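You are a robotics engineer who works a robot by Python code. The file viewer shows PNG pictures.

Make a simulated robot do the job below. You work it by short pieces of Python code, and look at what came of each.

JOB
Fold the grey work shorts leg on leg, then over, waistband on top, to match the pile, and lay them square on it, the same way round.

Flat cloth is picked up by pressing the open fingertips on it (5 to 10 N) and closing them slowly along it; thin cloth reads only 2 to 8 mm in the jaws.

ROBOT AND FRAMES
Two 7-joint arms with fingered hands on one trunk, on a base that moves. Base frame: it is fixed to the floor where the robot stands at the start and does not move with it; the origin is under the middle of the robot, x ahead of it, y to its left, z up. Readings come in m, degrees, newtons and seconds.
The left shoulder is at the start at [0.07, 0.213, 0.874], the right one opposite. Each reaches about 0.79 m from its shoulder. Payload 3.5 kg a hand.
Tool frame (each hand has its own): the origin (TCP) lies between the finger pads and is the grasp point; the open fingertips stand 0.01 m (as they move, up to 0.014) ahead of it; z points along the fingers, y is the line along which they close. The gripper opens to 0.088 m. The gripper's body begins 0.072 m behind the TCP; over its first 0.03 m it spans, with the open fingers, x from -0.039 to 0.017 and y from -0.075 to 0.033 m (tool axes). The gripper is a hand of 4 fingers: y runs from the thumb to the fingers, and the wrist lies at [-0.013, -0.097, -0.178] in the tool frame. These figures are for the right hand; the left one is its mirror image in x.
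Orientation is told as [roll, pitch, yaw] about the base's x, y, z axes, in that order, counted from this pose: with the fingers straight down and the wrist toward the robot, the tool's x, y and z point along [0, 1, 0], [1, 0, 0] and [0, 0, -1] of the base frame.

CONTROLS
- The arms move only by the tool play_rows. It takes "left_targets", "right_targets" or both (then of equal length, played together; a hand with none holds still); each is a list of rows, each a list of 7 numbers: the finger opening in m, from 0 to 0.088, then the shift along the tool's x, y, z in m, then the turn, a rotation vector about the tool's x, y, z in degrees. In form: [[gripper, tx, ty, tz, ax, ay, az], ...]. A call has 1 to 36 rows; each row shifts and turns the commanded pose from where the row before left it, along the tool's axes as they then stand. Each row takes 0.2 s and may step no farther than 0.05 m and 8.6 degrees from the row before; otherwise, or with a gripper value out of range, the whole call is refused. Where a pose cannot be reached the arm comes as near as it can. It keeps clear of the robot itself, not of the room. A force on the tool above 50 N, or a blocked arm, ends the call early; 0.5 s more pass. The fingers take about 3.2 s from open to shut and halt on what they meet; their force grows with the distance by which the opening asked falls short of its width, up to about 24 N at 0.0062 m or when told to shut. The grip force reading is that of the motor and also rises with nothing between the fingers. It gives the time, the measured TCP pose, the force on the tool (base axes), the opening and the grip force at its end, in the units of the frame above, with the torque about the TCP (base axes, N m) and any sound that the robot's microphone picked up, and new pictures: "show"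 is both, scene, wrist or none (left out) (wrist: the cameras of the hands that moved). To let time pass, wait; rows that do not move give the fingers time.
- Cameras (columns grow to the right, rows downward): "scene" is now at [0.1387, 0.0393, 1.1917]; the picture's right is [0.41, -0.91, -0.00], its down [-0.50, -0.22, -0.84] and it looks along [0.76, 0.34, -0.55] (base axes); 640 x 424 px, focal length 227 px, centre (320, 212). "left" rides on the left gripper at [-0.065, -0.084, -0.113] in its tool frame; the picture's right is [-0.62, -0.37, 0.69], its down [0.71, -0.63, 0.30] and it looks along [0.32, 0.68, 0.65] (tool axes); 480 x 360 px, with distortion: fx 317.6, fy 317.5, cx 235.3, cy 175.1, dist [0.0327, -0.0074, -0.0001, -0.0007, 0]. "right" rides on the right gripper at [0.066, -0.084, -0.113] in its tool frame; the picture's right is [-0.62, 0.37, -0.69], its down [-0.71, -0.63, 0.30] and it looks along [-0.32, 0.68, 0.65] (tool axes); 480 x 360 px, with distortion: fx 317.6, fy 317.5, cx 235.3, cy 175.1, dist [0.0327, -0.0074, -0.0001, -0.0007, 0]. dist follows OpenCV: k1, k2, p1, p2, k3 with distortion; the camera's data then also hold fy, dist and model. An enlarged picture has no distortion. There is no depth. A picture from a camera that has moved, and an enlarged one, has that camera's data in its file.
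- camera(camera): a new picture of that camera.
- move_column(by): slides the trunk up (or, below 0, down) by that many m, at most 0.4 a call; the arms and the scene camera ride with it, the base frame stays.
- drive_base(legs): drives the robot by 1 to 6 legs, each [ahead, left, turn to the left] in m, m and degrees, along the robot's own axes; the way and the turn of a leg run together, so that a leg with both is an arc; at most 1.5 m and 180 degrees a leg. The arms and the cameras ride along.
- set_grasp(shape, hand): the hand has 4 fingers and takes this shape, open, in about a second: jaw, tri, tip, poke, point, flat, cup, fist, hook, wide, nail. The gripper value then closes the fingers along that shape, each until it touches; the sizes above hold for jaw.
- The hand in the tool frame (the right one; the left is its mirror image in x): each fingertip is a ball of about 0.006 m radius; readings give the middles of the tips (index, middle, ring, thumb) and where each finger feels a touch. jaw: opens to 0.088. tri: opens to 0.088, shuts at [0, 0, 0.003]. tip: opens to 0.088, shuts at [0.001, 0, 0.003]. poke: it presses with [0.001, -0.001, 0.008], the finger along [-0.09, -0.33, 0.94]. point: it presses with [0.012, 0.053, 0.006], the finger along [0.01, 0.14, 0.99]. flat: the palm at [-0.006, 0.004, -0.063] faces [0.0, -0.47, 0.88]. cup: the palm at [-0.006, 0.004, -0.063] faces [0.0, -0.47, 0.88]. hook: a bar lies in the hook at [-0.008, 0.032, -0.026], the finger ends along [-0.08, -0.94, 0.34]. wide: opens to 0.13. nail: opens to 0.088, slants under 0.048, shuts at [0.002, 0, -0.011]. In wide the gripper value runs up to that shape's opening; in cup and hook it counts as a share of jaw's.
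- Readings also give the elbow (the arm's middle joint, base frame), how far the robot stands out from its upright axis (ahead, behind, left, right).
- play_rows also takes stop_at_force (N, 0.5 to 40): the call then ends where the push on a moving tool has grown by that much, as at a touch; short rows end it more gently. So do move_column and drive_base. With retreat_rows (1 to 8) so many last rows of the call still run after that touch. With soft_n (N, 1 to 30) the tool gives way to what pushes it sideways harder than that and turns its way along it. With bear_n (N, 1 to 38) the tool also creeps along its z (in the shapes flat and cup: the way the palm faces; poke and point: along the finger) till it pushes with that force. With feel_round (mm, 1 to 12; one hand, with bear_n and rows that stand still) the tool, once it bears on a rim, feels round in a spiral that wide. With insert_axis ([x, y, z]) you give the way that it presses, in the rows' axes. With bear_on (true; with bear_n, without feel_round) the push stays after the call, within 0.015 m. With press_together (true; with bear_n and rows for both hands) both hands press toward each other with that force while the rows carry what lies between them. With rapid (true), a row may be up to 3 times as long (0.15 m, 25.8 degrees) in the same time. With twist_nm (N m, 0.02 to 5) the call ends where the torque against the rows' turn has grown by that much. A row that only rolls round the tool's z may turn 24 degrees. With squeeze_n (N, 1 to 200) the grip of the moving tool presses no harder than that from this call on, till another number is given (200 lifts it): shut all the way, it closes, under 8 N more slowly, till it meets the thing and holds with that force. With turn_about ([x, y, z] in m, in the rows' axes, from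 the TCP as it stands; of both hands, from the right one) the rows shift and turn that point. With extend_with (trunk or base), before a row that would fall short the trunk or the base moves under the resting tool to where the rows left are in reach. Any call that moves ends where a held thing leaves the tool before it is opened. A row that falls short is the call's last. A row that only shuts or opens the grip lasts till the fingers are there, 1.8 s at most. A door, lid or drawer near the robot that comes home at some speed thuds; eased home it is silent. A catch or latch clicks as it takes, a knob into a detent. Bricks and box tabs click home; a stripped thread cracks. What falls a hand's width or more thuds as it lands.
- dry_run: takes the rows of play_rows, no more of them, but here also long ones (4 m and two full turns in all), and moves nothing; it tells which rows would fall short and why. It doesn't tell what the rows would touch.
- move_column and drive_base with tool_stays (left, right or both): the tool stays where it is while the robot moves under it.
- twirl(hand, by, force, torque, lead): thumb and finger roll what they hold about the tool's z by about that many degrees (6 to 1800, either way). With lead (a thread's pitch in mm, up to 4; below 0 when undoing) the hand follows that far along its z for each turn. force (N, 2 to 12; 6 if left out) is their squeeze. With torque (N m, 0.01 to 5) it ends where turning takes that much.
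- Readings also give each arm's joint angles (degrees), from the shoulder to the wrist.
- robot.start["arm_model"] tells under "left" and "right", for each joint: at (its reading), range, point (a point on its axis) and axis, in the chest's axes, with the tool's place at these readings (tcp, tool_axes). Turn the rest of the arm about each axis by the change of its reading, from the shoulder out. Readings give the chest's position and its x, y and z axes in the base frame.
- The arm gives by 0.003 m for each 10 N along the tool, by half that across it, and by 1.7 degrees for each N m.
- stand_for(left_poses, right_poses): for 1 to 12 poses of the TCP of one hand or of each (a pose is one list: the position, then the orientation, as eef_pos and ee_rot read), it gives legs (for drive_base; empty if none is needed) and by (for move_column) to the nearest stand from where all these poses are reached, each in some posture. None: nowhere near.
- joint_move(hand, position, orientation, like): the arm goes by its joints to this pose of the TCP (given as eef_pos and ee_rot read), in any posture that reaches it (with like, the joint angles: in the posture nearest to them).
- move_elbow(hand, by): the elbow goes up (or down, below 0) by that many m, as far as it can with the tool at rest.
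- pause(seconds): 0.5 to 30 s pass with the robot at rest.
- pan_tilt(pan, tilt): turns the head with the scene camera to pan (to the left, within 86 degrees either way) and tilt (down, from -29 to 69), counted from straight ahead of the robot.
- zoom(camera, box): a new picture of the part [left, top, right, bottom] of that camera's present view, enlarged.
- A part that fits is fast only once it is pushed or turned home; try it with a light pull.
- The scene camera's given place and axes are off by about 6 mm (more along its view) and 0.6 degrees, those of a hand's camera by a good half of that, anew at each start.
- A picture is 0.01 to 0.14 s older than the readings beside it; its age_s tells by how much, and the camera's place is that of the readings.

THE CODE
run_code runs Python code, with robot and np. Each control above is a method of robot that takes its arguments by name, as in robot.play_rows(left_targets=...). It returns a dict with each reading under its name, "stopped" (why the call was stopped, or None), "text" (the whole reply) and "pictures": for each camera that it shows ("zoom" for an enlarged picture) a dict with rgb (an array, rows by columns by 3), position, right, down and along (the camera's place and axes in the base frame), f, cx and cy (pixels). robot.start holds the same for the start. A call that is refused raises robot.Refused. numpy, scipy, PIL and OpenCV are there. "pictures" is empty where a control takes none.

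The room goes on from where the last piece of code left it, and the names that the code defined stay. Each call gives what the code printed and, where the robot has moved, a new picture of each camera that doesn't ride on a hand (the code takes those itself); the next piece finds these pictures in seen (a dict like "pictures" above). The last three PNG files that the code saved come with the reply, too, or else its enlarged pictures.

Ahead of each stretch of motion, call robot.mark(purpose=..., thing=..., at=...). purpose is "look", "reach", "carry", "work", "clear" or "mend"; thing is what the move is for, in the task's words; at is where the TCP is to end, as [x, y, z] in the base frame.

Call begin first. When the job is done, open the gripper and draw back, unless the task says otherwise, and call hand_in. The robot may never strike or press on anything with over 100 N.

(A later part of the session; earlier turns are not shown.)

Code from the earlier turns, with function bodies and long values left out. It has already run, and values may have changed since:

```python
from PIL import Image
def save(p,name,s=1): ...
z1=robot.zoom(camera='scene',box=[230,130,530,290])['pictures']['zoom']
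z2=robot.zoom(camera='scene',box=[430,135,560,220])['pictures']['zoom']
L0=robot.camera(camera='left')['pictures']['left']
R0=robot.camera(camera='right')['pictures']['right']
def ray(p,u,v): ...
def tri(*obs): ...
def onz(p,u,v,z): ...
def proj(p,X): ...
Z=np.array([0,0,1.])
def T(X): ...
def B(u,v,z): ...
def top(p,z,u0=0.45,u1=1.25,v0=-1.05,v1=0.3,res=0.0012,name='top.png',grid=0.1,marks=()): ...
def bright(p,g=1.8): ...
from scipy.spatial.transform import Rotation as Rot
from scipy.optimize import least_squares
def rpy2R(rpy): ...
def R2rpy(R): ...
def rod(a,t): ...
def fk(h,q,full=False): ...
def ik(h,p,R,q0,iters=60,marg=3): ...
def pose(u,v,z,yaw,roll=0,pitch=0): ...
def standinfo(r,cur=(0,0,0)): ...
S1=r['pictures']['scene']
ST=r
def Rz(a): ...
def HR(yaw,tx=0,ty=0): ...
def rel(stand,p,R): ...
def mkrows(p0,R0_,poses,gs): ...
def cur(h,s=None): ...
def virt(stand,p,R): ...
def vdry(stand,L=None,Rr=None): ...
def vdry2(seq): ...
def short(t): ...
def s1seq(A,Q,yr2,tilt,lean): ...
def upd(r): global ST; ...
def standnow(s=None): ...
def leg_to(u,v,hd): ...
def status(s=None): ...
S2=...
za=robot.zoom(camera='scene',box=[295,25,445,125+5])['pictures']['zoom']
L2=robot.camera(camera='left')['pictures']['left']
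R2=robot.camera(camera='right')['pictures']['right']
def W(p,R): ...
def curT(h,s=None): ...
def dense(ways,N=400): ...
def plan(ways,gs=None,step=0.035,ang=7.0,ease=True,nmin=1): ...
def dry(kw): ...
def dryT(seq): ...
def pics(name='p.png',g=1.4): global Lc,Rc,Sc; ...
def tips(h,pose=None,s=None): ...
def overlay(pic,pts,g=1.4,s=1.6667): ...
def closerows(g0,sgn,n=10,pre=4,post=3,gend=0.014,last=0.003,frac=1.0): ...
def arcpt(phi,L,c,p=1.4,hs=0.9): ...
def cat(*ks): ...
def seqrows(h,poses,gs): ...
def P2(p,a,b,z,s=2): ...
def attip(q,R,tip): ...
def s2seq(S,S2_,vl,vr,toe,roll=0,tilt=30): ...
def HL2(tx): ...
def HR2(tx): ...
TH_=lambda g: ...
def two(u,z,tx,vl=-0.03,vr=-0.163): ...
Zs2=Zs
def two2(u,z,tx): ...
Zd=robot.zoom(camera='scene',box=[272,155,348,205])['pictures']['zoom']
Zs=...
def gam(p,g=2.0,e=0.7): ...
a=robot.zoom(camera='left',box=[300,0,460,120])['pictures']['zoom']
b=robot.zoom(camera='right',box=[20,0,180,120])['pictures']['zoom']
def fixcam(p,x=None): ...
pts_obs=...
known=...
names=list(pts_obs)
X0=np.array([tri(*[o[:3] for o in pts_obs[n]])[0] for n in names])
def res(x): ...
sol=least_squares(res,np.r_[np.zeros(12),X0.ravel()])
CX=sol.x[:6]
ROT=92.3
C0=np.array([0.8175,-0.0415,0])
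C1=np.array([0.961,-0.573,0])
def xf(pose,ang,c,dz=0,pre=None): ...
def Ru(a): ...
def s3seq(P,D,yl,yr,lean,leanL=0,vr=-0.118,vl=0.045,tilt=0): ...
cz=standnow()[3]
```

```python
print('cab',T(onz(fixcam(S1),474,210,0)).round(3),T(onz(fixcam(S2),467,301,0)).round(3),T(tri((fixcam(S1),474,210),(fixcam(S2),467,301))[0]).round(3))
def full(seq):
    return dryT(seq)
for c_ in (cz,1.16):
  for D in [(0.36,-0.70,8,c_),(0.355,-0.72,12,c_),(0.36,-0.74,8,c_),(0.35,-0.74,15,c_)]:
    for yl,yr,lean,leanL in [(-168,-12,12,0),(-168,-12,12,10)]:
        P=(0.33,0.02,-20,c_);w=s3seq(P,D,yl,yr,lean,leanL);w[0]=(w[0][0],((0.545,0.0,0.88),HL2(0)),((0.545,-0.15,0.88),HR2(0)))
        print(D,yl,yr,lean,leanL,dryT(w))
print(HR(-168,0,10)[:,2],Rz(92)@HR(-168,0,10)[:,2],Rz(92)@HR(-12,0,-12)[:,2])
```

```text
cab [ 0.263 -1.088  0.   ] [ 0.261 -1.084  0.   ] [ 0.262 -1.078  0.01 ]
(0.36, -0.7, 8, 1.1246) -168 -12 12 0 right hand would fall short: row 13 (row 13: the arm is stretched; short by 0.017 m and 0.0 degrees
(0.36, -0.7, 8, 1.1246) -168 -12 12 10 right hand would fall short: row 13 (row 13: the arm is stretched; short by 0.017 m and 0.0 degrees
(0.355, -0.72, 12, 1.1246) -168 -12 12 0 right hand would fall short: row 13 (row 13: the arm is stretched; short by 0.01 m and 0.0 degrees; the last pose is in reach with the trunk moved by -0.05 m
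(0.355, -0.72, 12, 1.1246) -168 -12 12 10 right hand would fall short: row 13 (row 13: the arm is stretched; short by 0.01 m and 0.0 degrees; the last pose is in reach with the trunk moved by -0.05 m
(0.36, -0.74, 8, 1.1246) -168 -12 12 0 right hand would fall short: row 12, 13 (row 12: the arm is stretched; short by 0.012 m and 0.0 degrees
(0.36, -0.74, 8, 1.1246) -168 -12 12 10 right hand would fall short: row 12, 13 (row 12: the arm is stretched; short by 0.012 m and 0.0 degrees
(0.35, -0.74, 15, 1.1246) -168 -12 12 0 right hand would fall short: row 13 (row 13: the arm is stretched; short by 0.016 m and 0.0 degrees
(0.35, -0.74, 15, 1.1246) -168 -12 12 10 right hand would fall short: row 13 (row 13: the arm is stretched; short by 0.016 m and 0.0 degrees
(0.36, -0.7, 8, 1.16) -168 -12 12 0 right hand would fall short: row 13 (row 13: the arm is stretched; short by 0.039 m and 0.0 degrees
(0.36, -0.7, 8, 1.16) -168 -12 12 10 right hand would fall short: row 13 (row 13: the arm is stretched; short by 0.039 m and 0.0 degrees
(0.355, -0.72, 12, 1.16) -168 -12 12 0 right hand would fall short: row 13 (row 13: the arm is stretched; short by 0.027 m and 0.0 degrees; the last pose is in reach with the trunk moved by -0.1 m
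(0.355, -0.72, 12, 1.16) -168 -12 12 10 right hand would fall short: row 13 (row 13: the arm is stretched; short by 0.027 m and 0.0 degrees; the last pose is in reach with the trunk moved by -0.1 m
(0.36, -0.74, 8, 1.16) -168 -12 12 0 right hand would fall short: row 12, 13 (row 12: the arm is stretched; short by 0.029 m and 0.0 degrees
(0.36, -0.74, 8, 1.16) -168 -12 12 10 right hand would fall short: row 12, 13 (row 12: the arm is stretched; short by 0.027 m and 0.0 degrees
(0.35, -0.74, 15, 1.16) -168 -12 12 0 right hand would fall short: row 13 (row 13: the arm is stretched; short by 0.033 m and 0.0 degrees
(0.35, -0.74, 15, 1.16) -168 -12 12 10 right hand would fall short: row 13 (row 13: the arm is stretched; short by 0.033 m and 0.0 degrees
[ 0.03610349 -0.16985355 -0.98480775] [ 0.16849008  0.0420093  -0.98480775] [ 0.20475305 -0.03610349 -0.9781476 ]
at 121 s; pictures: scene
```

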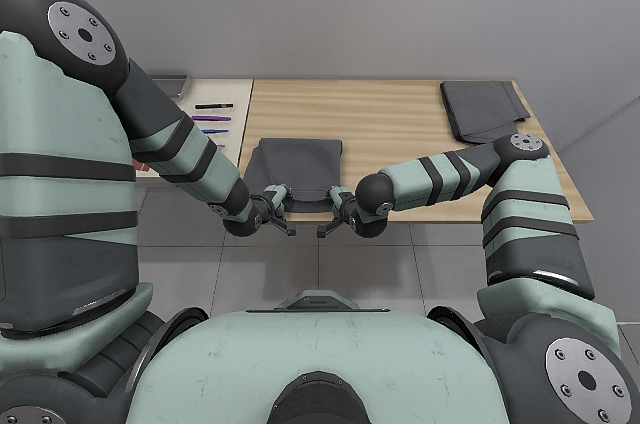

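```python
S=standnow();cz=S[3];P=(0.33,0.02,-20,cz);D=(0.355,-0.70,12,cz)
g3=0.058
def RL3(t): return HR(-168,-t,0)
def RR3(t): return HR(-12,t,-10)
def FT(g): return np.array([0.003,g/2+0.0065,0.003])   # left inner jaw (fingers)
qL=np.array([0.770,0.048,0]);qR=np.array([0.766,-0.122,0])
hovL=attip(qL+[0,0,0.895],RL3(8),FT(g3));hovR=attip(qR+[0,0,0.895],RR3(7),TH_(g3))
def move_with(pose,s_from,s_to):
    pr,Rr=rel(s_from,*pose);return Rz(s_to[2])@(pr+np.array([0.002,0,0]))+np.array([s_to[0],s_to[1],s_to[3]]),Rz(s_to[2])@Rr
eL=move_with(hovL,P,S);eR=move_with(hovR,P,S);print(eL[0].round(3),eR[0].round(3))
pl,Rl=curT('left');pr,Rr_=curT('right')
wl=[((0.543,-0.008,0.838),HL2(-5)),((0.552,0.01,0.875),HR(-18,-4,-6)),((0.61,0.07,0.905),HR(-70,-4,0)),eL]
wr=[((0.543,-0.136,0.838),HR2(-5)),((0.55,-0.145,0.875),HR(9,-3,7)),((0.60,-0.135,0.90),HR(9,2,0)),eR]
kw=plan({'left':wl,'right':wr},{'left':g3,'right':g3},step=0.02,ang=8);print(len(kw['left_targets']),dry(kw))
gl=attip(qL+[0,0,0.819],RL3(12),FT(0.012));gr=attip(qR+[0,0,0.819],RR3(12),TH_(0.012))
def rest3(gl,gr,P,D,untilt=10):
    up=lambda g,dz,du=0:((g[0][0]+du,g[0][1],g[0][2]+dz),g[1])
    gr2=(gr[0],gr[1]@Rot.from_euler('x',-untilt,degrees=True).as_matrix())
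    a1=D[2]-P[2];c=np.array([D[0],D[1],0])+Rz(a1)@(C0+np.array([-0.02,0,0])-np.array([P[0],P[1],0]))
    st=C1+np.array([0,-0.215,0]);mid=(c+st)/2
    return [(P,gl,gr),(P,up(gl,0.12,-0.02),up(gr,0.12,-0.02)),(P,up(gl,0.265,-0.02),up(gr2,0.265,-0.02)),
      (D,xf(gl,(a1+ROT)/2,mid,0.265),xf(gr2,(a1+ROT)/2,mid,0.265)),(D,xf(gl,ROT,st,0.255),xf(gr2,ROT,st,0.255)),
      (D,xf(gl,ROT,C1+[0,-0.09,0],0.14),xf(gr2,ROT,C1+[0,-0.09,0],0.14)),(D,xf(gl,ROT,C1,0.04),xf(gr2,ROT,C1,0.04))]
print(dryT([(S,a_,b_) for a_,b_ in zip(wl,wr)]+[(P,attip(qL+[0,0,0.819],RL3(8),FT(g3)),attip(qR+[0,0,0.819],RR3(7),TH_(g3)))]+rest3(gl,gr,P,D)))
# clearance of the right camera from the left hand
def boxdist(pt,pose,lo=(-0.02,-0.057,-0.109),hi=(0.039,0.05,0.009)):
    q=pose[1].T@(pt-np.array(pose[0]));return np.linalg.norm(np.maximum(0,np.maximum(np.array(lo)-q,q-np.array(hi)))),q.round(3)
for a_,b_ in [(hovL,hovR),(gl,gr)]+list(zip(wl,wr)): print(boxdist(np.array(b_[0])+b_[1]@np.array([0.066,-0.084,-0.113]),a_))
```

```text
[0.592 0.104 0.893] [ 0.654 -0.073  0.893]
22 every row is in reach
every row is in reach
(np.float64(0.05273950225169852), array([ 0.076,  0.087, -0.098]))
(np.float64(0.046986213989210227), array([ 0.071,  0.084, -0.099]))
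(np.float64(0.109304299098445), array([-0.128, -0.074, -0.102]))
(np.float64(0.1345701873049914), array([-0.155, -0.05 , -0.104]))
(np.float64(0.14204980898283773), array([-0.145,  0.117, -0.103]))
(np.float64(0.05273950225169852), array([ 0.076,  0.087, -0.098]))
at 121 s; pictures: scene
```

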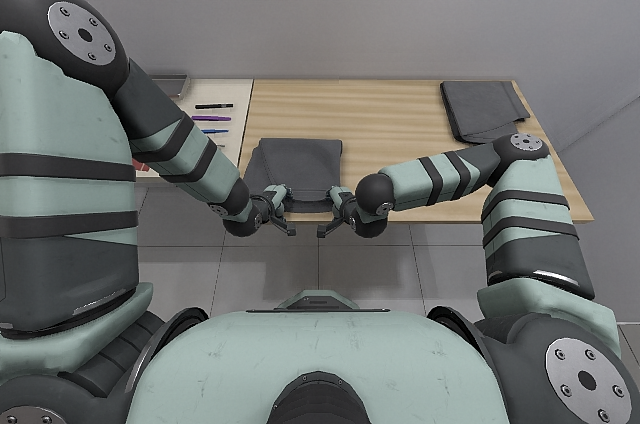

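```python
robot.mark(purpose='reach',thing='folded grey work shorts, fold edge',at=list(B(0.8,-0.125,0.82)))
upd(robot.play_rows(**kw,show='none'));status()
pics(g=1.7)
Zs=robot.zoom(camera='scene',box=[200,105,420,251])['pictures']['zoom']
Image.fromarray(bright(Zs,2.0)).resize((1280,848),Image.LANCZOS).save('s.png')
```

```text
t 126.0 stopped None stand (np.float64(0.1602), np.float64(-0.0959), 0.2, 1.1262)
left tcp [0.5924 0.104  0.893 ] rpy [  -0.2   -7.9 -147.8] F [0.4 0.1 0.2] w 0.0583 gf 0.0 elb [0.487 0.194 1.248] q [121.0, 15.1, 3.9, 81.6, -33.5, -78.2, -124.0]
right tcp [ 0.6542 -0.0733  0.8932] rpy [-10.    6.8   8.3] F [0.1 0.1 0. ] w 0.0584 gf 0.2 elb [ 0.501 -0.265  1.232] q [113.5, -3.1, 65.2, 92.6, 69.6, 8.8, -7.1]
at 126 s; pictures: scene, p.png, s.png
```

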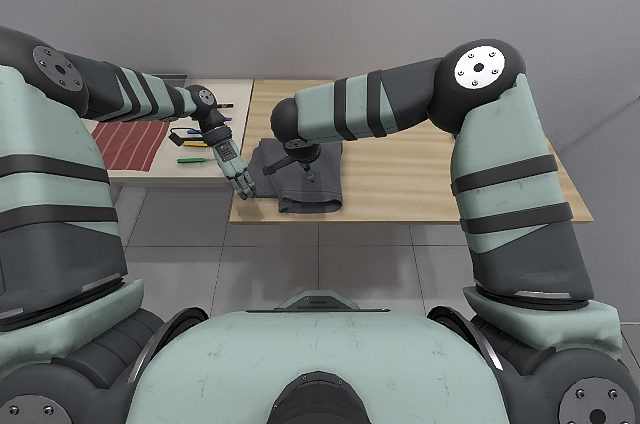

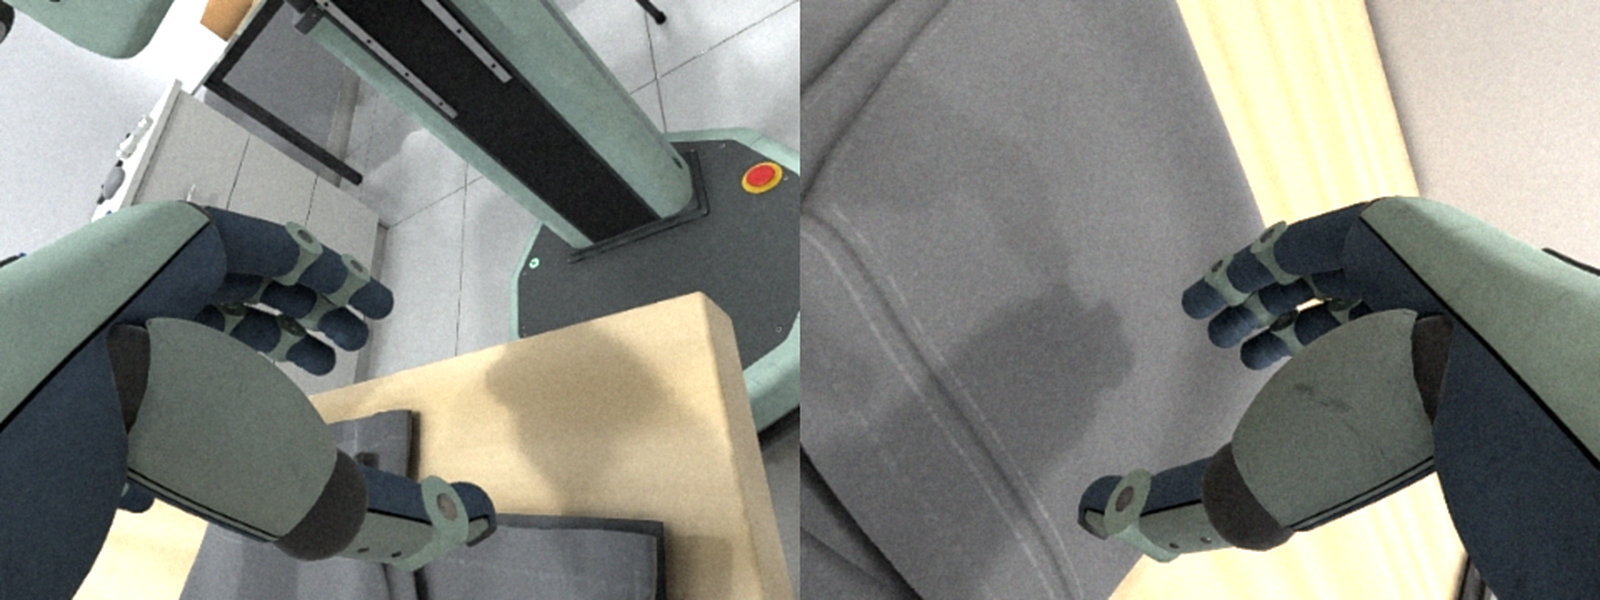

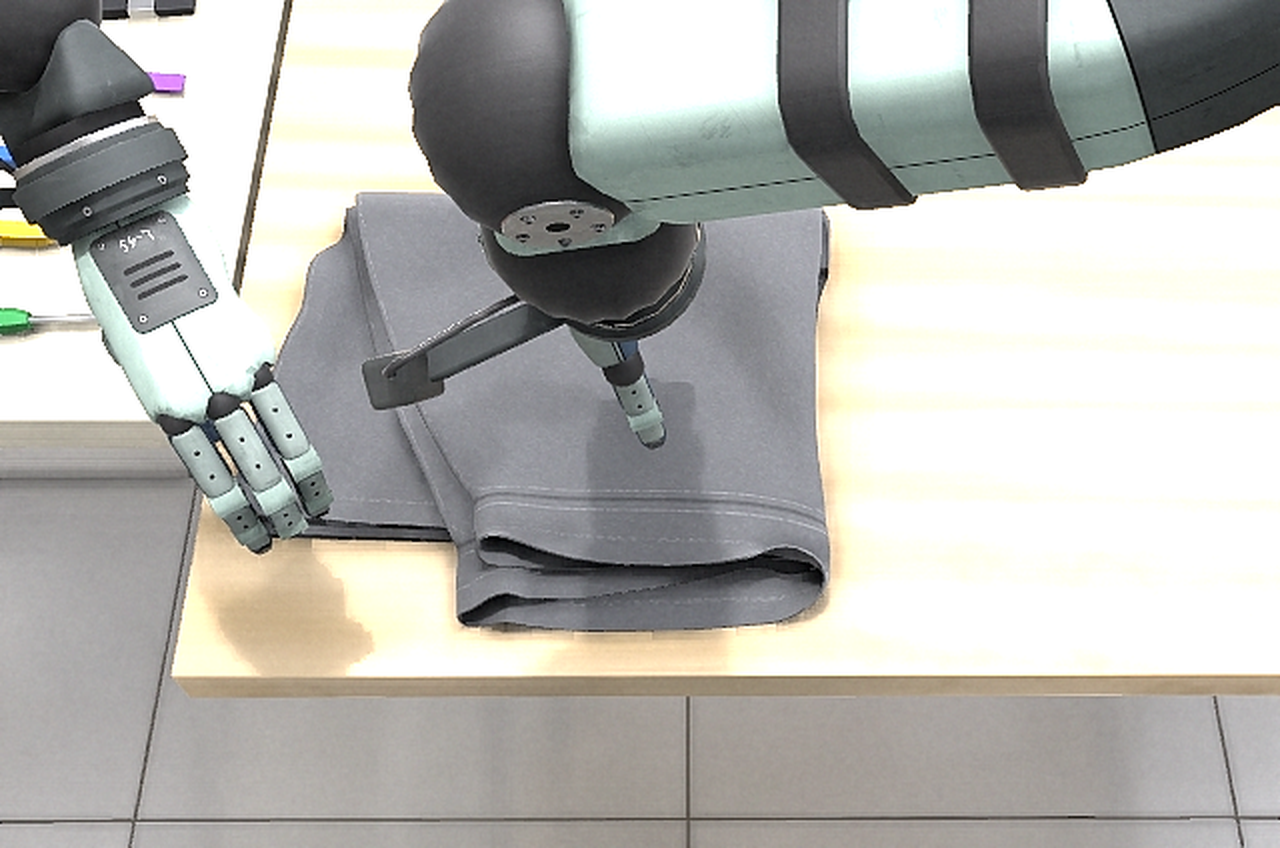

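```python
Zf=fixcam(Zs)
for n,(a_,b_,z) in dict(foldL=(357,193,.828),foldR=(824,208,.828),outerL=(478,545,.828),outerM=(650,564,.82),innerL=(458,622,.81),innerM=(640,631,.806),wbR=(828,580,.818)).items(): print(n,P2(Zf,a_,b_,z))
lg=leg_to(*P[:3]);print(lg)
upd(robot.drive_base(legs=[lg]));status()
pics(g=1.7)
tl=tips('left');tr=tips('right');print(tl.round(3),tr.round(3));tl[:,2]=0.82;tr[:,2]=0.806;tl[3,2]=0.806;tr[3,2]=0.82
Image.fromarray(np.hstack([overlay(Lc,tl,1.6),overlay(Rc,tr,1.6)])).save('p.png')
```

```text
foldL [0.821 0.091 0.828]
foldR [ 0.811 -0.173  0.828]
outerL [0.594 0.007 0.828]
outerM [ 0.588 -0.077  0.82 ]
innerL [0.561 0.017 0.81 ]
innerM [ 0.558 -0.072  0.806]
wbR [ 0.58  -0.166  0.818]
[0.14809943771911288, 0.14408859802186638, -20.2]
t 127.5 stopped None stand (np.float64(0.3248), np.float64(0.0239), -20.5, 1.1262)
left tcp [0.8063 0.0549 0.8918] rpy [  -0.3   -8.1 -168.1] F [ 0.7 -0.1  0. ] w 0.0583 gf 0.0 elb [0.736 0.176 1.251] q [121.5, 14.8, 3.7, 82.4, -33.5, -77.8, -124.0]
right tcp [ 0.8026 -0.1327  0.8915] rpy [-10.    6.9 -12.1] F [ 0.5 -0.1  0. ] w 0.0584 gf 0.0 elb [ 0.589 -0.259  1.233] q [113.6, -2.8, 65.3, 93.5, 69.7, 9.1, -6.6]
[[0.771 0.052 0.894]
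 [0.773 0.038 0.893]
 [0.777 0.025 0.897]
 [0.841 0.062 0.884]] [[ 0.837 -0.135  0.884]
 [ 0.835 -0.149  0.886]
 [ 0.832 -0.162  0.891]
 [ 0.767 -0.126  0.892]]
at 127 s; pictures: scene, s.png, p.png
```

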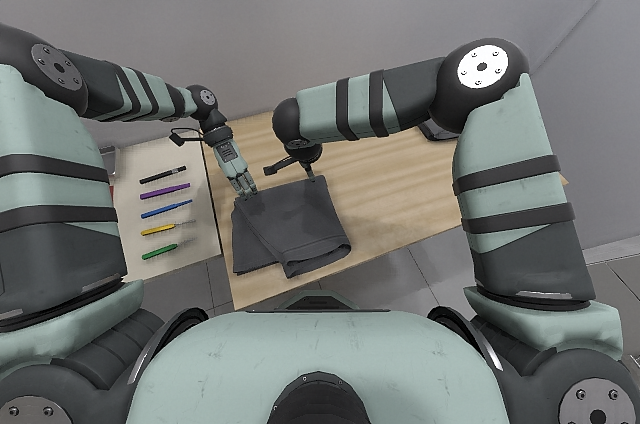

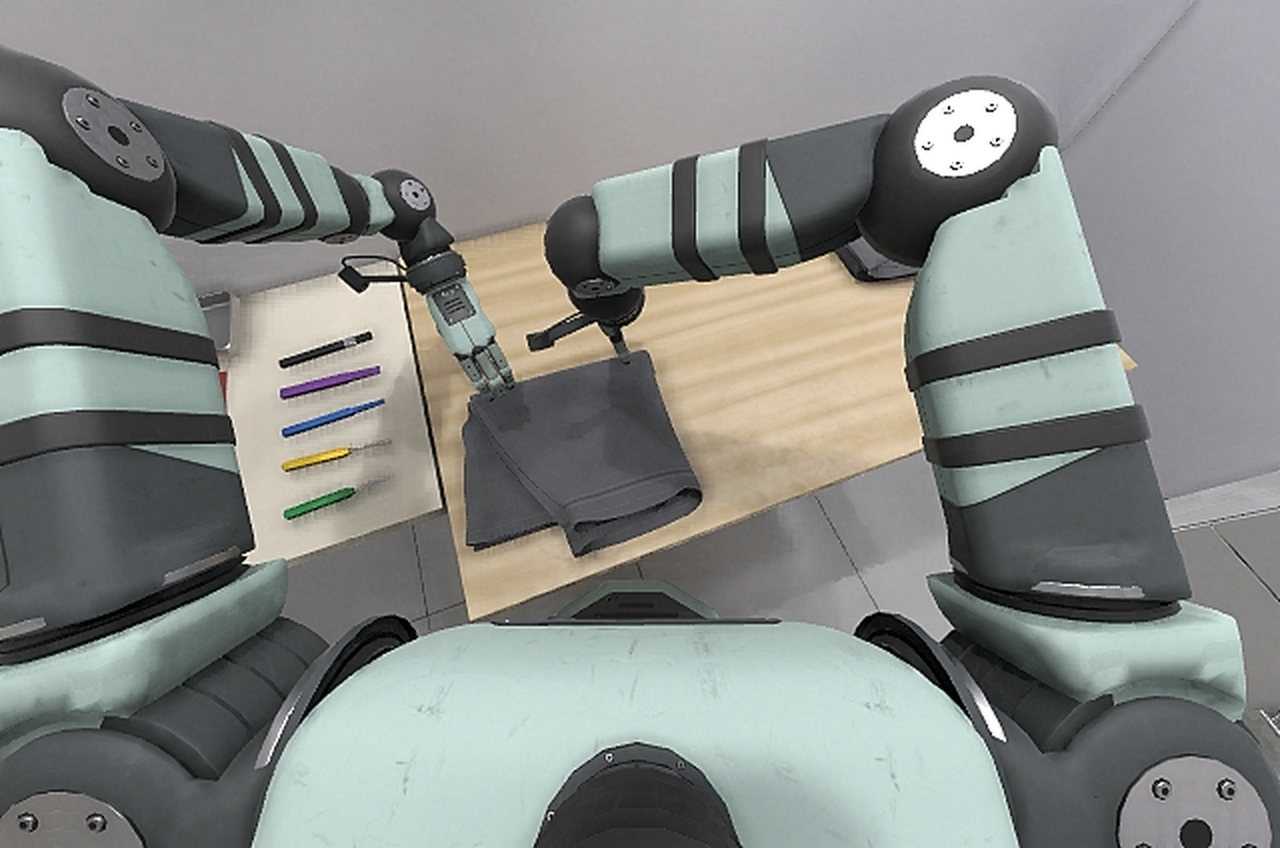

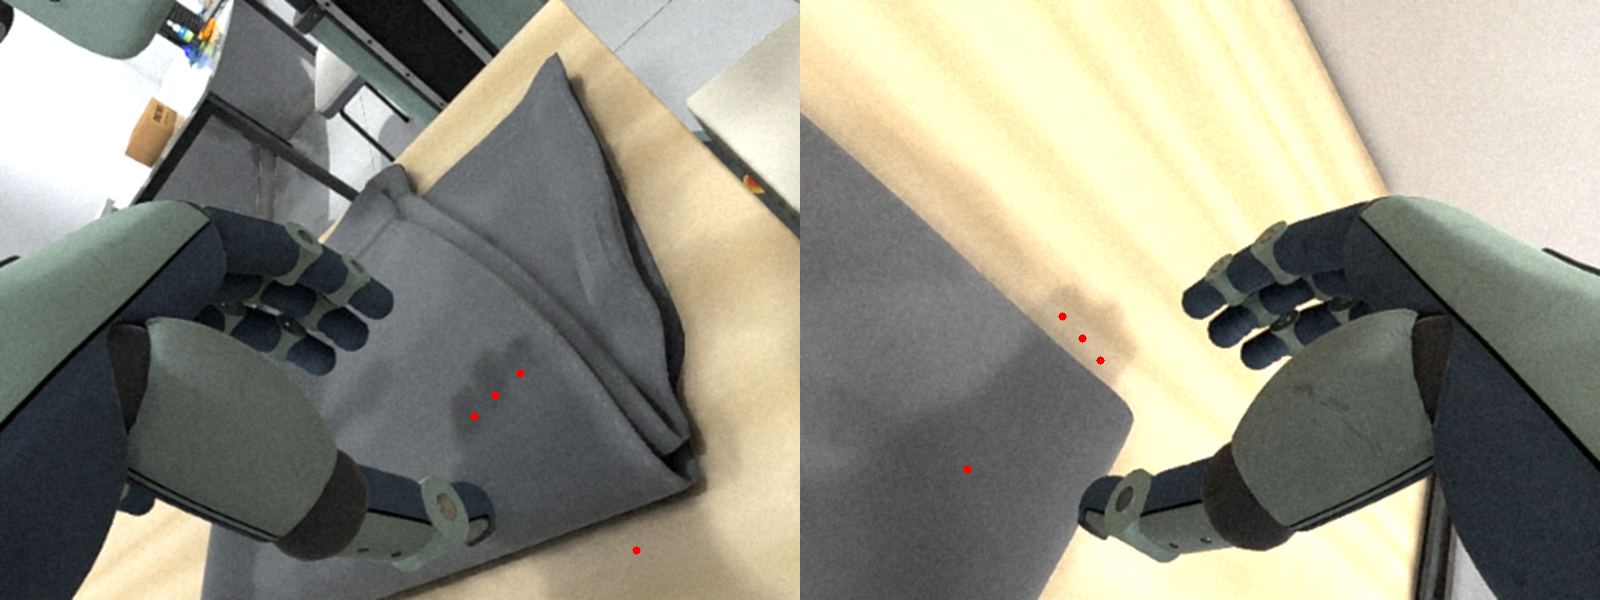

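```python
s=1.6667
for z in (0.815,0.822): print('L',[P2(Lc,a_,b_,z,s) for a_,b_ in [(372,598),(540,538),(695,483)]],'inner fold end',P2(Lc,680,445,z,s),'top seam',P2(Lc,580,360,z,s))
for z in (0.82,0.828): print('R',[P2(Rc,a_-800,b_,z,s) for a_,b_ in [(800,112),(960,255),(1125,402),(1133,425),(1040,595)]])
Zs=robot.zoom(camera='scene',box=[215,160,385,290])['pictures']['zoom'];Zf=fixcam(Zs)
top(dict(Zf,rgb=bright(Zs,1.8)),0.82,u0=0.5,u1=0.9,v0=-0.25,v1=0.22,res=0.0005,grid=0.05);
print(tri((Lc,695/s,483/s),(fixcam(Sc),473/2,394/2)), T(tri((Lc,695/s,483/s),(fixcam(Sc),473/2,394/2))[0]))
print(T(tri((Rc,(1130-800)/s,412/s),(fixcam(Sc),648/2,351/2))[0]))
```

```text
L [array([ 0.823, -0.055,  0.815]), array([0.829, 0.035, 0.815]), array([0.833, 0.092, 0.815])] inner fold end [0.821 0.093 0.815] top seam [0.777 0.076 0.815]
L [array([ 0.826, -0.047,  0.822]), array([0.832, 0.04 , 0.822]), array([0.835, 0.093, 0.822])] inner fold end [0.824 0.095 0.822] top seam [0.782 0.079 0.822]
R [array([ 0.829, -0.024,  0.82 ]), array([ 0.825, -0.083,  0.82 ]), array([ 0.818, -0.175,  0.82 ]), array([ 0.812, -0.184,  0.82 ]), array([ 0.742, -0.177,  0.82 ])]
R [array([ 0.826, -0.025,  0.828]), array([ 0.821, -0.08 ,  0.828]), array([ 0.815, -0.169,  0.828]), array([ 0.809, -0.178,  0.828]), array([ 0.742, -0.17 ,  0.828])]
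(array([0.7246, 0.4215, 0.8137]), [0.0026, 0.0026]) [0.83355093 0.08888335 0.8137    ]
[ 0.81520895 -0.17963246  0.819     ]
at 127 s; pictures: top.png
```

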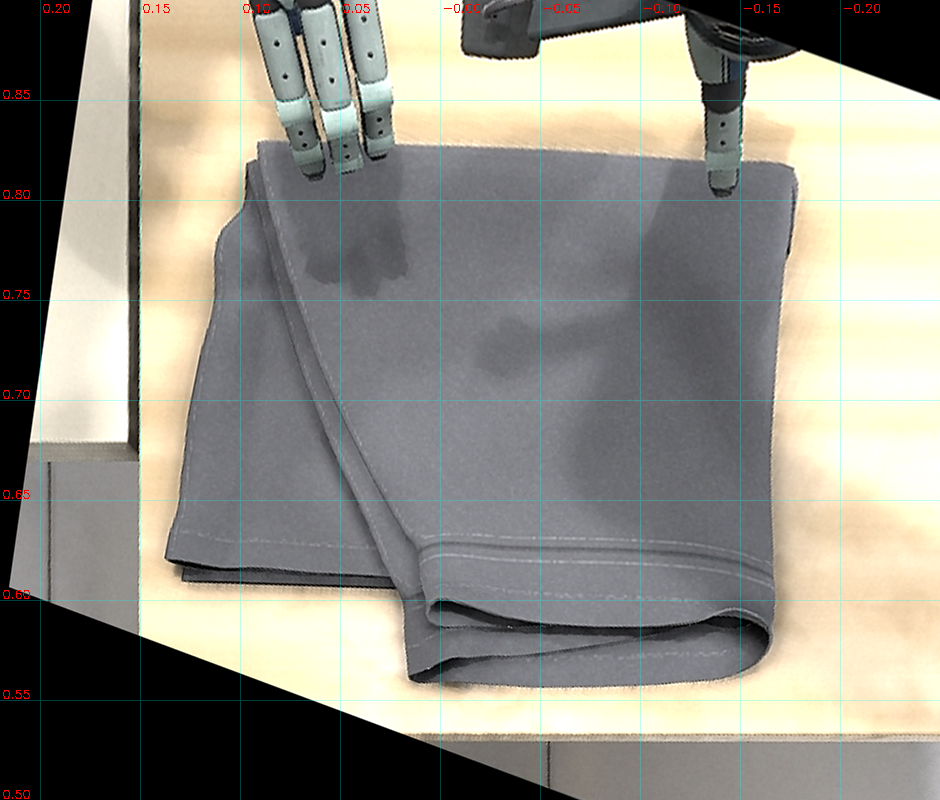

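```python
qL=np.array([0.777,0.046,0]);qR=np.array([0.769,-0.123,0])
kw=plan({'left':[attip(qL+[0,0,0.829],RL3(8),FT(g3))],'right':[attip(qR+[0,0,0.829],RR3(7),TH_(g3))]},{'left':g3,'right':g3},step=0.018);t=dry(kw);print(len(kw['left_targets']),t)
if t.startswith('every'):
    upd(robot.play_rows(**kw,show='none'));status()
    upd(robot.play_rows(left_targets=[[g3,0,0,0,0,0,0]]*8,right_targets=[[g3,0,0,0,0,0,0]]*8,bear_n=7,show='none'));status()
    print(tips('left').round(4),tips('right').round(4));print({k:v for k,v in ST.items() if 'touch' in k or 'moment' in k})
    pics(g=1.7)
    Zs=robot.zoom(camera='scene',box=[205,150,385,290])['pictures']['zoom']
    Image.fromarray(bright(Zs,1.9)).resize((1280,848),Image.LANCZOS).save('s.png')
```

```text
6 every row is in reach
t 129.0 stopped None stand (np.float64(0.3246), np.float64(0.0237), -20.5, 1.1262)
left tcp [0.8086 0.0564 0.8279] rpy [  -0.2   -7.9 -168.1] F [ 0.3 -0.1  0.5] w 0.0583 gf 0.0 elb [0.753 0.164 1.2  ] q [110.6, 13.6, 2.8, 75.1, -34.1, -74.3, -126.9]
right tcp [ 0.8017 -0.1302  0.8289] rpy [-10.    6.8 -12.2] F [ 0.2 -0.4  0.4] w 0.0584 gf 0.0 elb [ 0.603 -0.248  1.192] q [106.1, -6.2, 59.3, 89.2, 64.6, 14.6, -6.5]
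t 131.0 stopped None stand (np.float64(0.3246), np.float64(0.0237), -20.5, 1.1262)
left tcp [0.8074 0.0561 0.8157] rpy [  -0.    -7.6 -168.1] F [0.2 0.8 7.2] w 0.0576 gf 0.1 elb [0.754 0.16  1.191] q [108.6, 13.2, 2.6, 73.9, -34.2, -73.2, -127.4]
right tcp [ 0.7997 -0.1313  0.8176] rpy [ -9.9   6.3 -12.1] F [-0.   0.7  7.2] w 0.0581 gf 0.0 elb [ 0.605 -0.248  1.185] q [104.7, -6.3, 58.0, 89.1, 63.3, 16.3, -6.3]
[[0.7723 0.0536 0.8173]
 [0.7747 0.0402 0.818 ]
 [0.7778 0.0266 0.8211]
 [0.8411 0.0634 0.8081]] [[ 0.8345 -0.1332  0.8106]
 [ 0.8323 -0.1474  0.8124]
 [ 0.8295 -0.1609  0.8176]
 [ 0.7639 -0.1247  0.8181]]
{'left_moment': [0.11, -0.13, 0.02], 'left_touch': [None, None, None, [-0.0038, -0.0401, 0.0088]], 'right_moment': [0.1, -0.16, 0.03], 'right_touch': [[0.0087, 0.0383, 0.0088], None, None, None]}
at 131 s; pictures: scene, p.png, s.png
```

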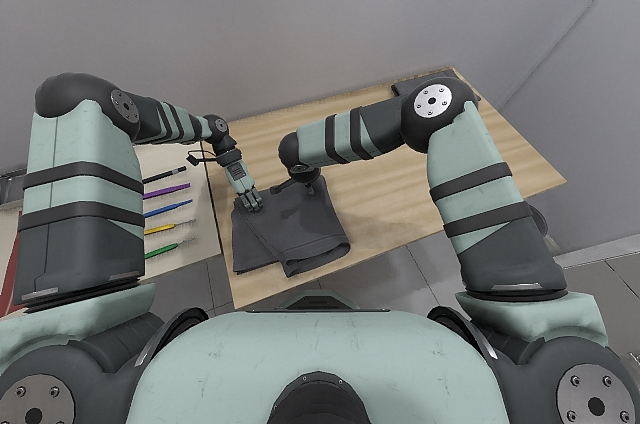

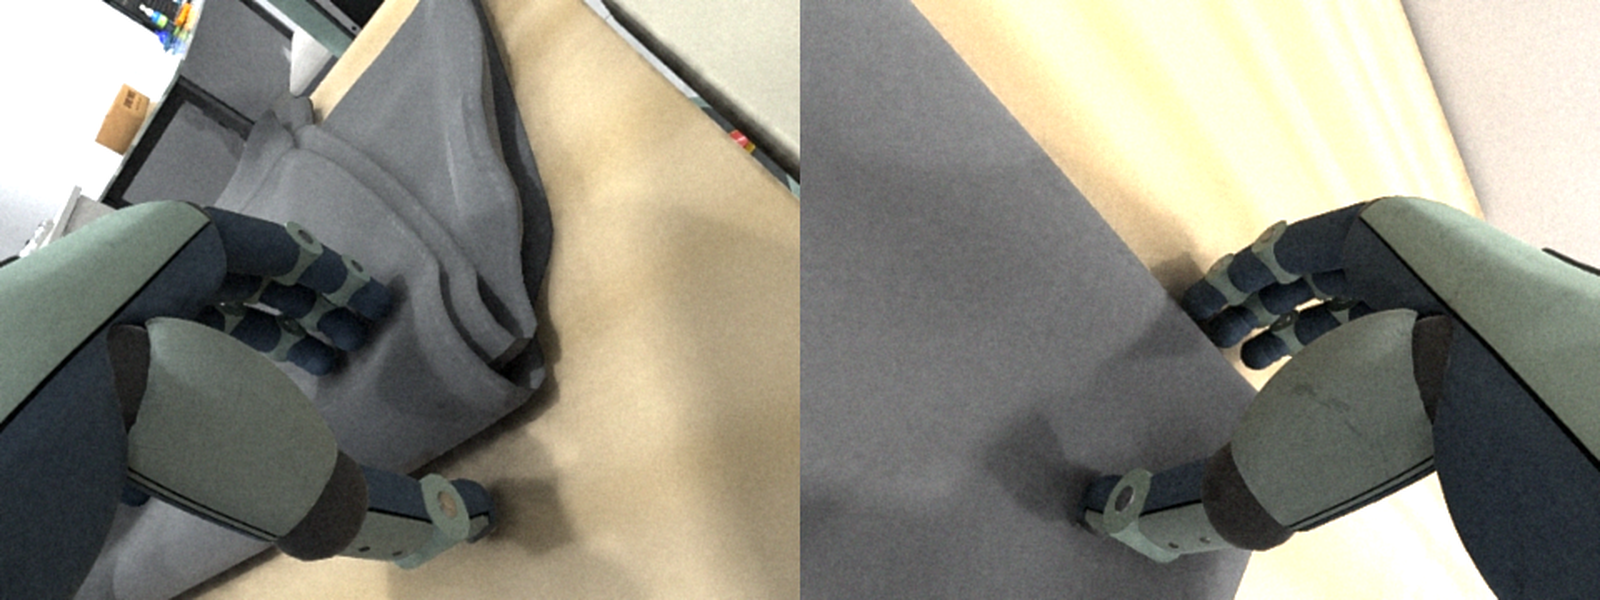

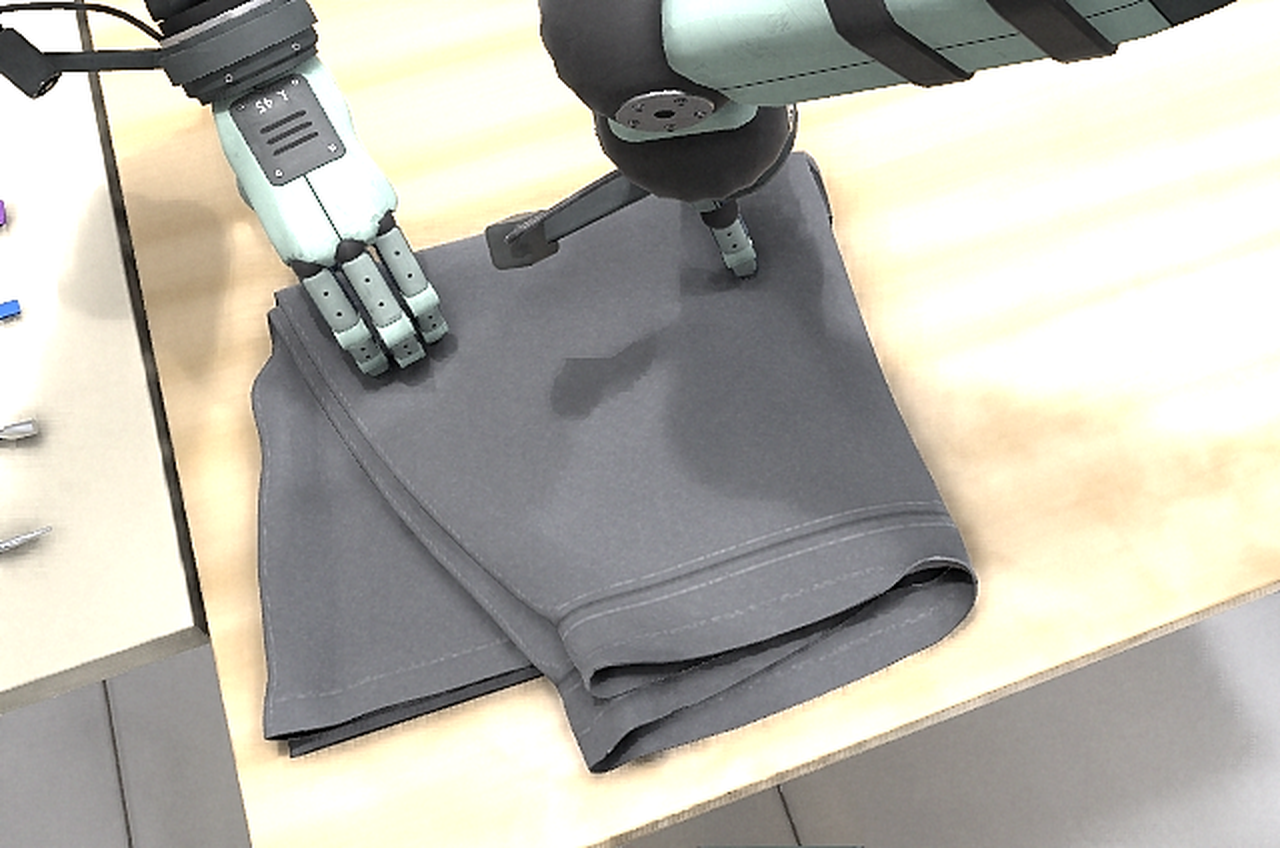

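```python
def scoop(h,tipf,dt,n=11,gend=0.014):
    p,R=curT(h);q=p+R@tipf(g3);poses=[(p,R)];gs=[g3]
    for i in range(1,n+1):
        f=i/n;g=g3-(g3-gend)*f;Ri=R@Rot.from_euler('x',dt*f**1.5,degrees=True).as_matrix()
        poses.append(attip(q-Z*0.0012*min(1,2*f),Ri,tipf(g)));gs.append(g)
    poses+=[poses[-1]]*4;gs+=[0]*4
    return mkrows(p,R,poses,gs)
robot.mark(purpose='work',thing='folded grey work shorts: pinch the fold edge',at=list(B(0.778,-0.125,0.82)))
upd(robot.play_rows(left_targets=scoop('left',FT,-5),right_targets=scoop('right',TH_,5.5),bear_n=7,show='none'));status()
print(tips('left').round(4),tips('right').round(4));print({k:v for k,v in ST.items() if 'touch' in k or 'tips' in k})
pics(g=1.7)
Zs=robot.zoom(camera='scene',box=[205,150,385,290])['pictures']['zoom']
Image.fromarray(bright(Zs,1.9)).resize((1280,848),Image.LANCZOS).save('s.png')
```

```text
t 134.7 stopped None stand (np.float64(0.3246), np.float64(0.0237), -20.5, 1.1261)
left tcp [0.7859 0.0498 0.8166] rpy [   0.4  -12.7 -168.3] F [ 1.8 -2.8  8.1] w 0.0113 gf 23.9 elb [0.756 0.168 1.184] q [107.4, 15.0, 5.7, 75.4, -35.0, -75.3, -125.9]
right tcp [ 0.7788 -0.1273  0.8175] rpy [ -9.9  12.1 -12.7] F [2.2 0.8 7.9] w 0.0166 gf 24.3 elb [ 0.605 -0.25   1.188] q [105.1, -5.8, 59.5, 89.9, 65.2, 10.5, -6.3]
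[[0.7714 0.0537 0.8169]
 [0.7765 0.0384 0.8161]
 [0.7801 0.0242 0.8179]
 [0.7884 0.0518 0.8167]] [[ 0.795  -0.126   0.8102]
 [ 0.7902 -0.1395  0.8138]
 [ 0.7867 -0.1518  0.8172]
 [ 0.7726 -0.1247  0.8197]]
{'left_fingertips': [[-0.0068, 0.0132, 0.0026], [0.0092, 0.0112, 0.0031], [0.0239, 0.0109, 0.0013], [-0.0014, -0.0027, -0.0007]], 'right_fingertips': [[0.0054, 0.0167, 0.003], [-0.0091, 0.0143, 0.0023], [-0.0222, 0.0129, 0.0014], [0.001, -0.0069, -0.001]]}
at 136 s; pictures: scene, p.png, s.png
```

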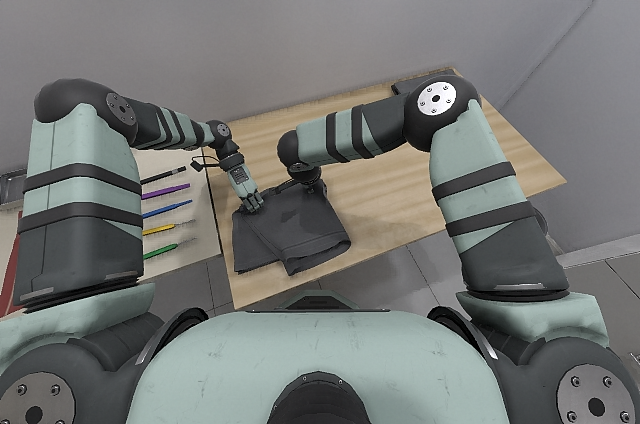

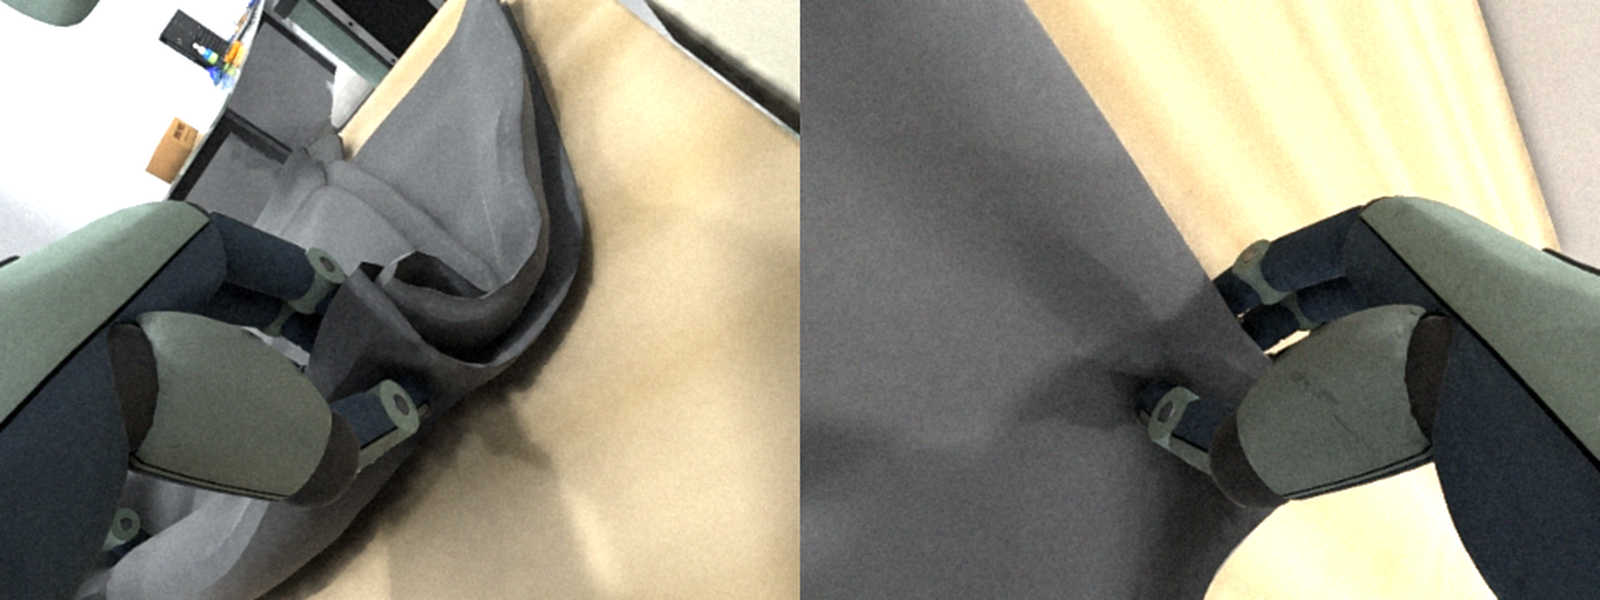

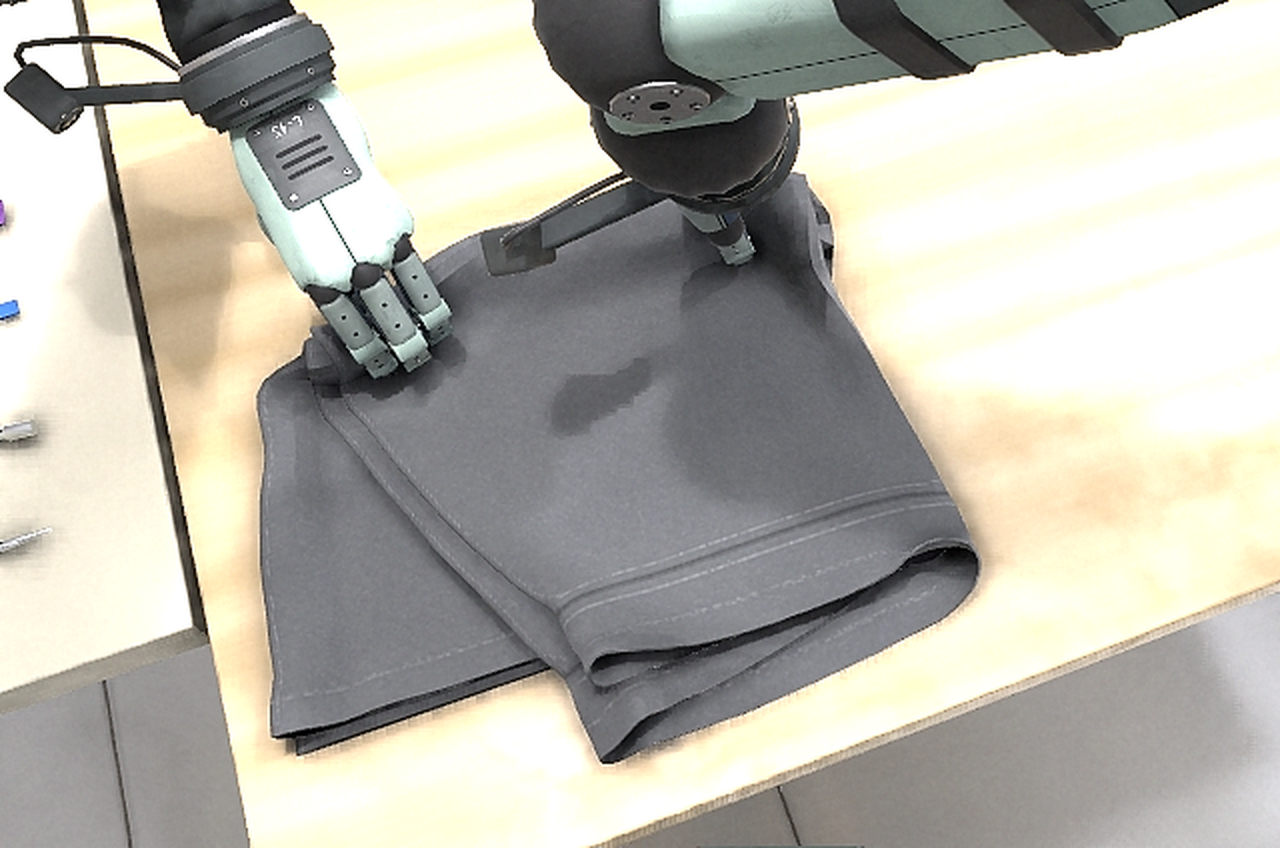

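```python
GL=curT('left');GR=curT('right');tL=tips('left');tR=tips('right')
Zf=fixcam(Zs)
for n,(a_,b_,z) in dict(innerL=(606,763,.81),innerM=(800,682,.806),wbR=(978,570,.818),edge=(835,290,.82),LOt=(272,738,.812),LO=(298,754,.805)).items(): print(n,P2(Zf,a_,b_,z))
def Rx(a): return Rot.from_euler('x',a,degrees=True).as_matrix()
wl=[(GL[0]+[-0.005,0,0.025],GL[1]),(GL[0]+[-0.025,0.001,0.10],GL[1])]
wr=[(GR[0]+[-0.005,0,0.025],GR[1]),(GR[0]+[-0.025,-0.001,0.10],GR[1]@Rx(-3))]
kw=plan({'left':wl,'right':wr},{'left':0,'right':0},step=0.016);t=dry(kw);print(len(kw['left_targets']),t)
if t.startswith('every'):
    robot.mark(purpose='carry',thing='folded grey work shorts onto the pile',at=list(B(1.05,-0.62,0.86)))
    upd(robot.play_rows(**kw,show='none'));status()
    pics(g=1.8)
    Zs=robot.zoom(camera='scene',box=[195,140,395,290])['pictures']['zoom']
    Image.fromarray(bright(Zs,1.9)).resize((1280,848),Image.LANCZOS).save('s.png')
```

```text
innerL [0.562 0.009 0.81 ]
innerM [ 0.566 -0.079  0.806]
wbR [ 0.582 -0.169  0.818]
edge [ 0.734 -0.16   0.82 ]
LOt [0.62  0.137 0.812]
LO [0.612 0.13  0.805]
9 every row is in reach
t 141.1 stopped None stand (np.float64(0.3246), np.float64(0.0237), -20.5, 1.1266)
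left tcp [0.7609 0.0514 0.9136] rpy [  -0.   -12.6 -168.1] F [-0.1 -0.9 -0.4] w 0.0083 gf 24.4 elb [0.727 0.184 1.269] q [125.7, 15.9, 3.9, 91.0, -36.6, -77.0, -120.5]
right tcp [ 0.7532 -0.1285  0.9145] rpy [ -9.8   9.5 -12.4] F [ 0.1  0.5 -1.2] w 0.0089 gf 23.7 elb [ 0.573 -0.263  1.266] q [120.6, -1.1, 65.8, 104.6, 69.9, 3.2, 1.6]
at 142 s; pictures: scene, p.png, s.png
```

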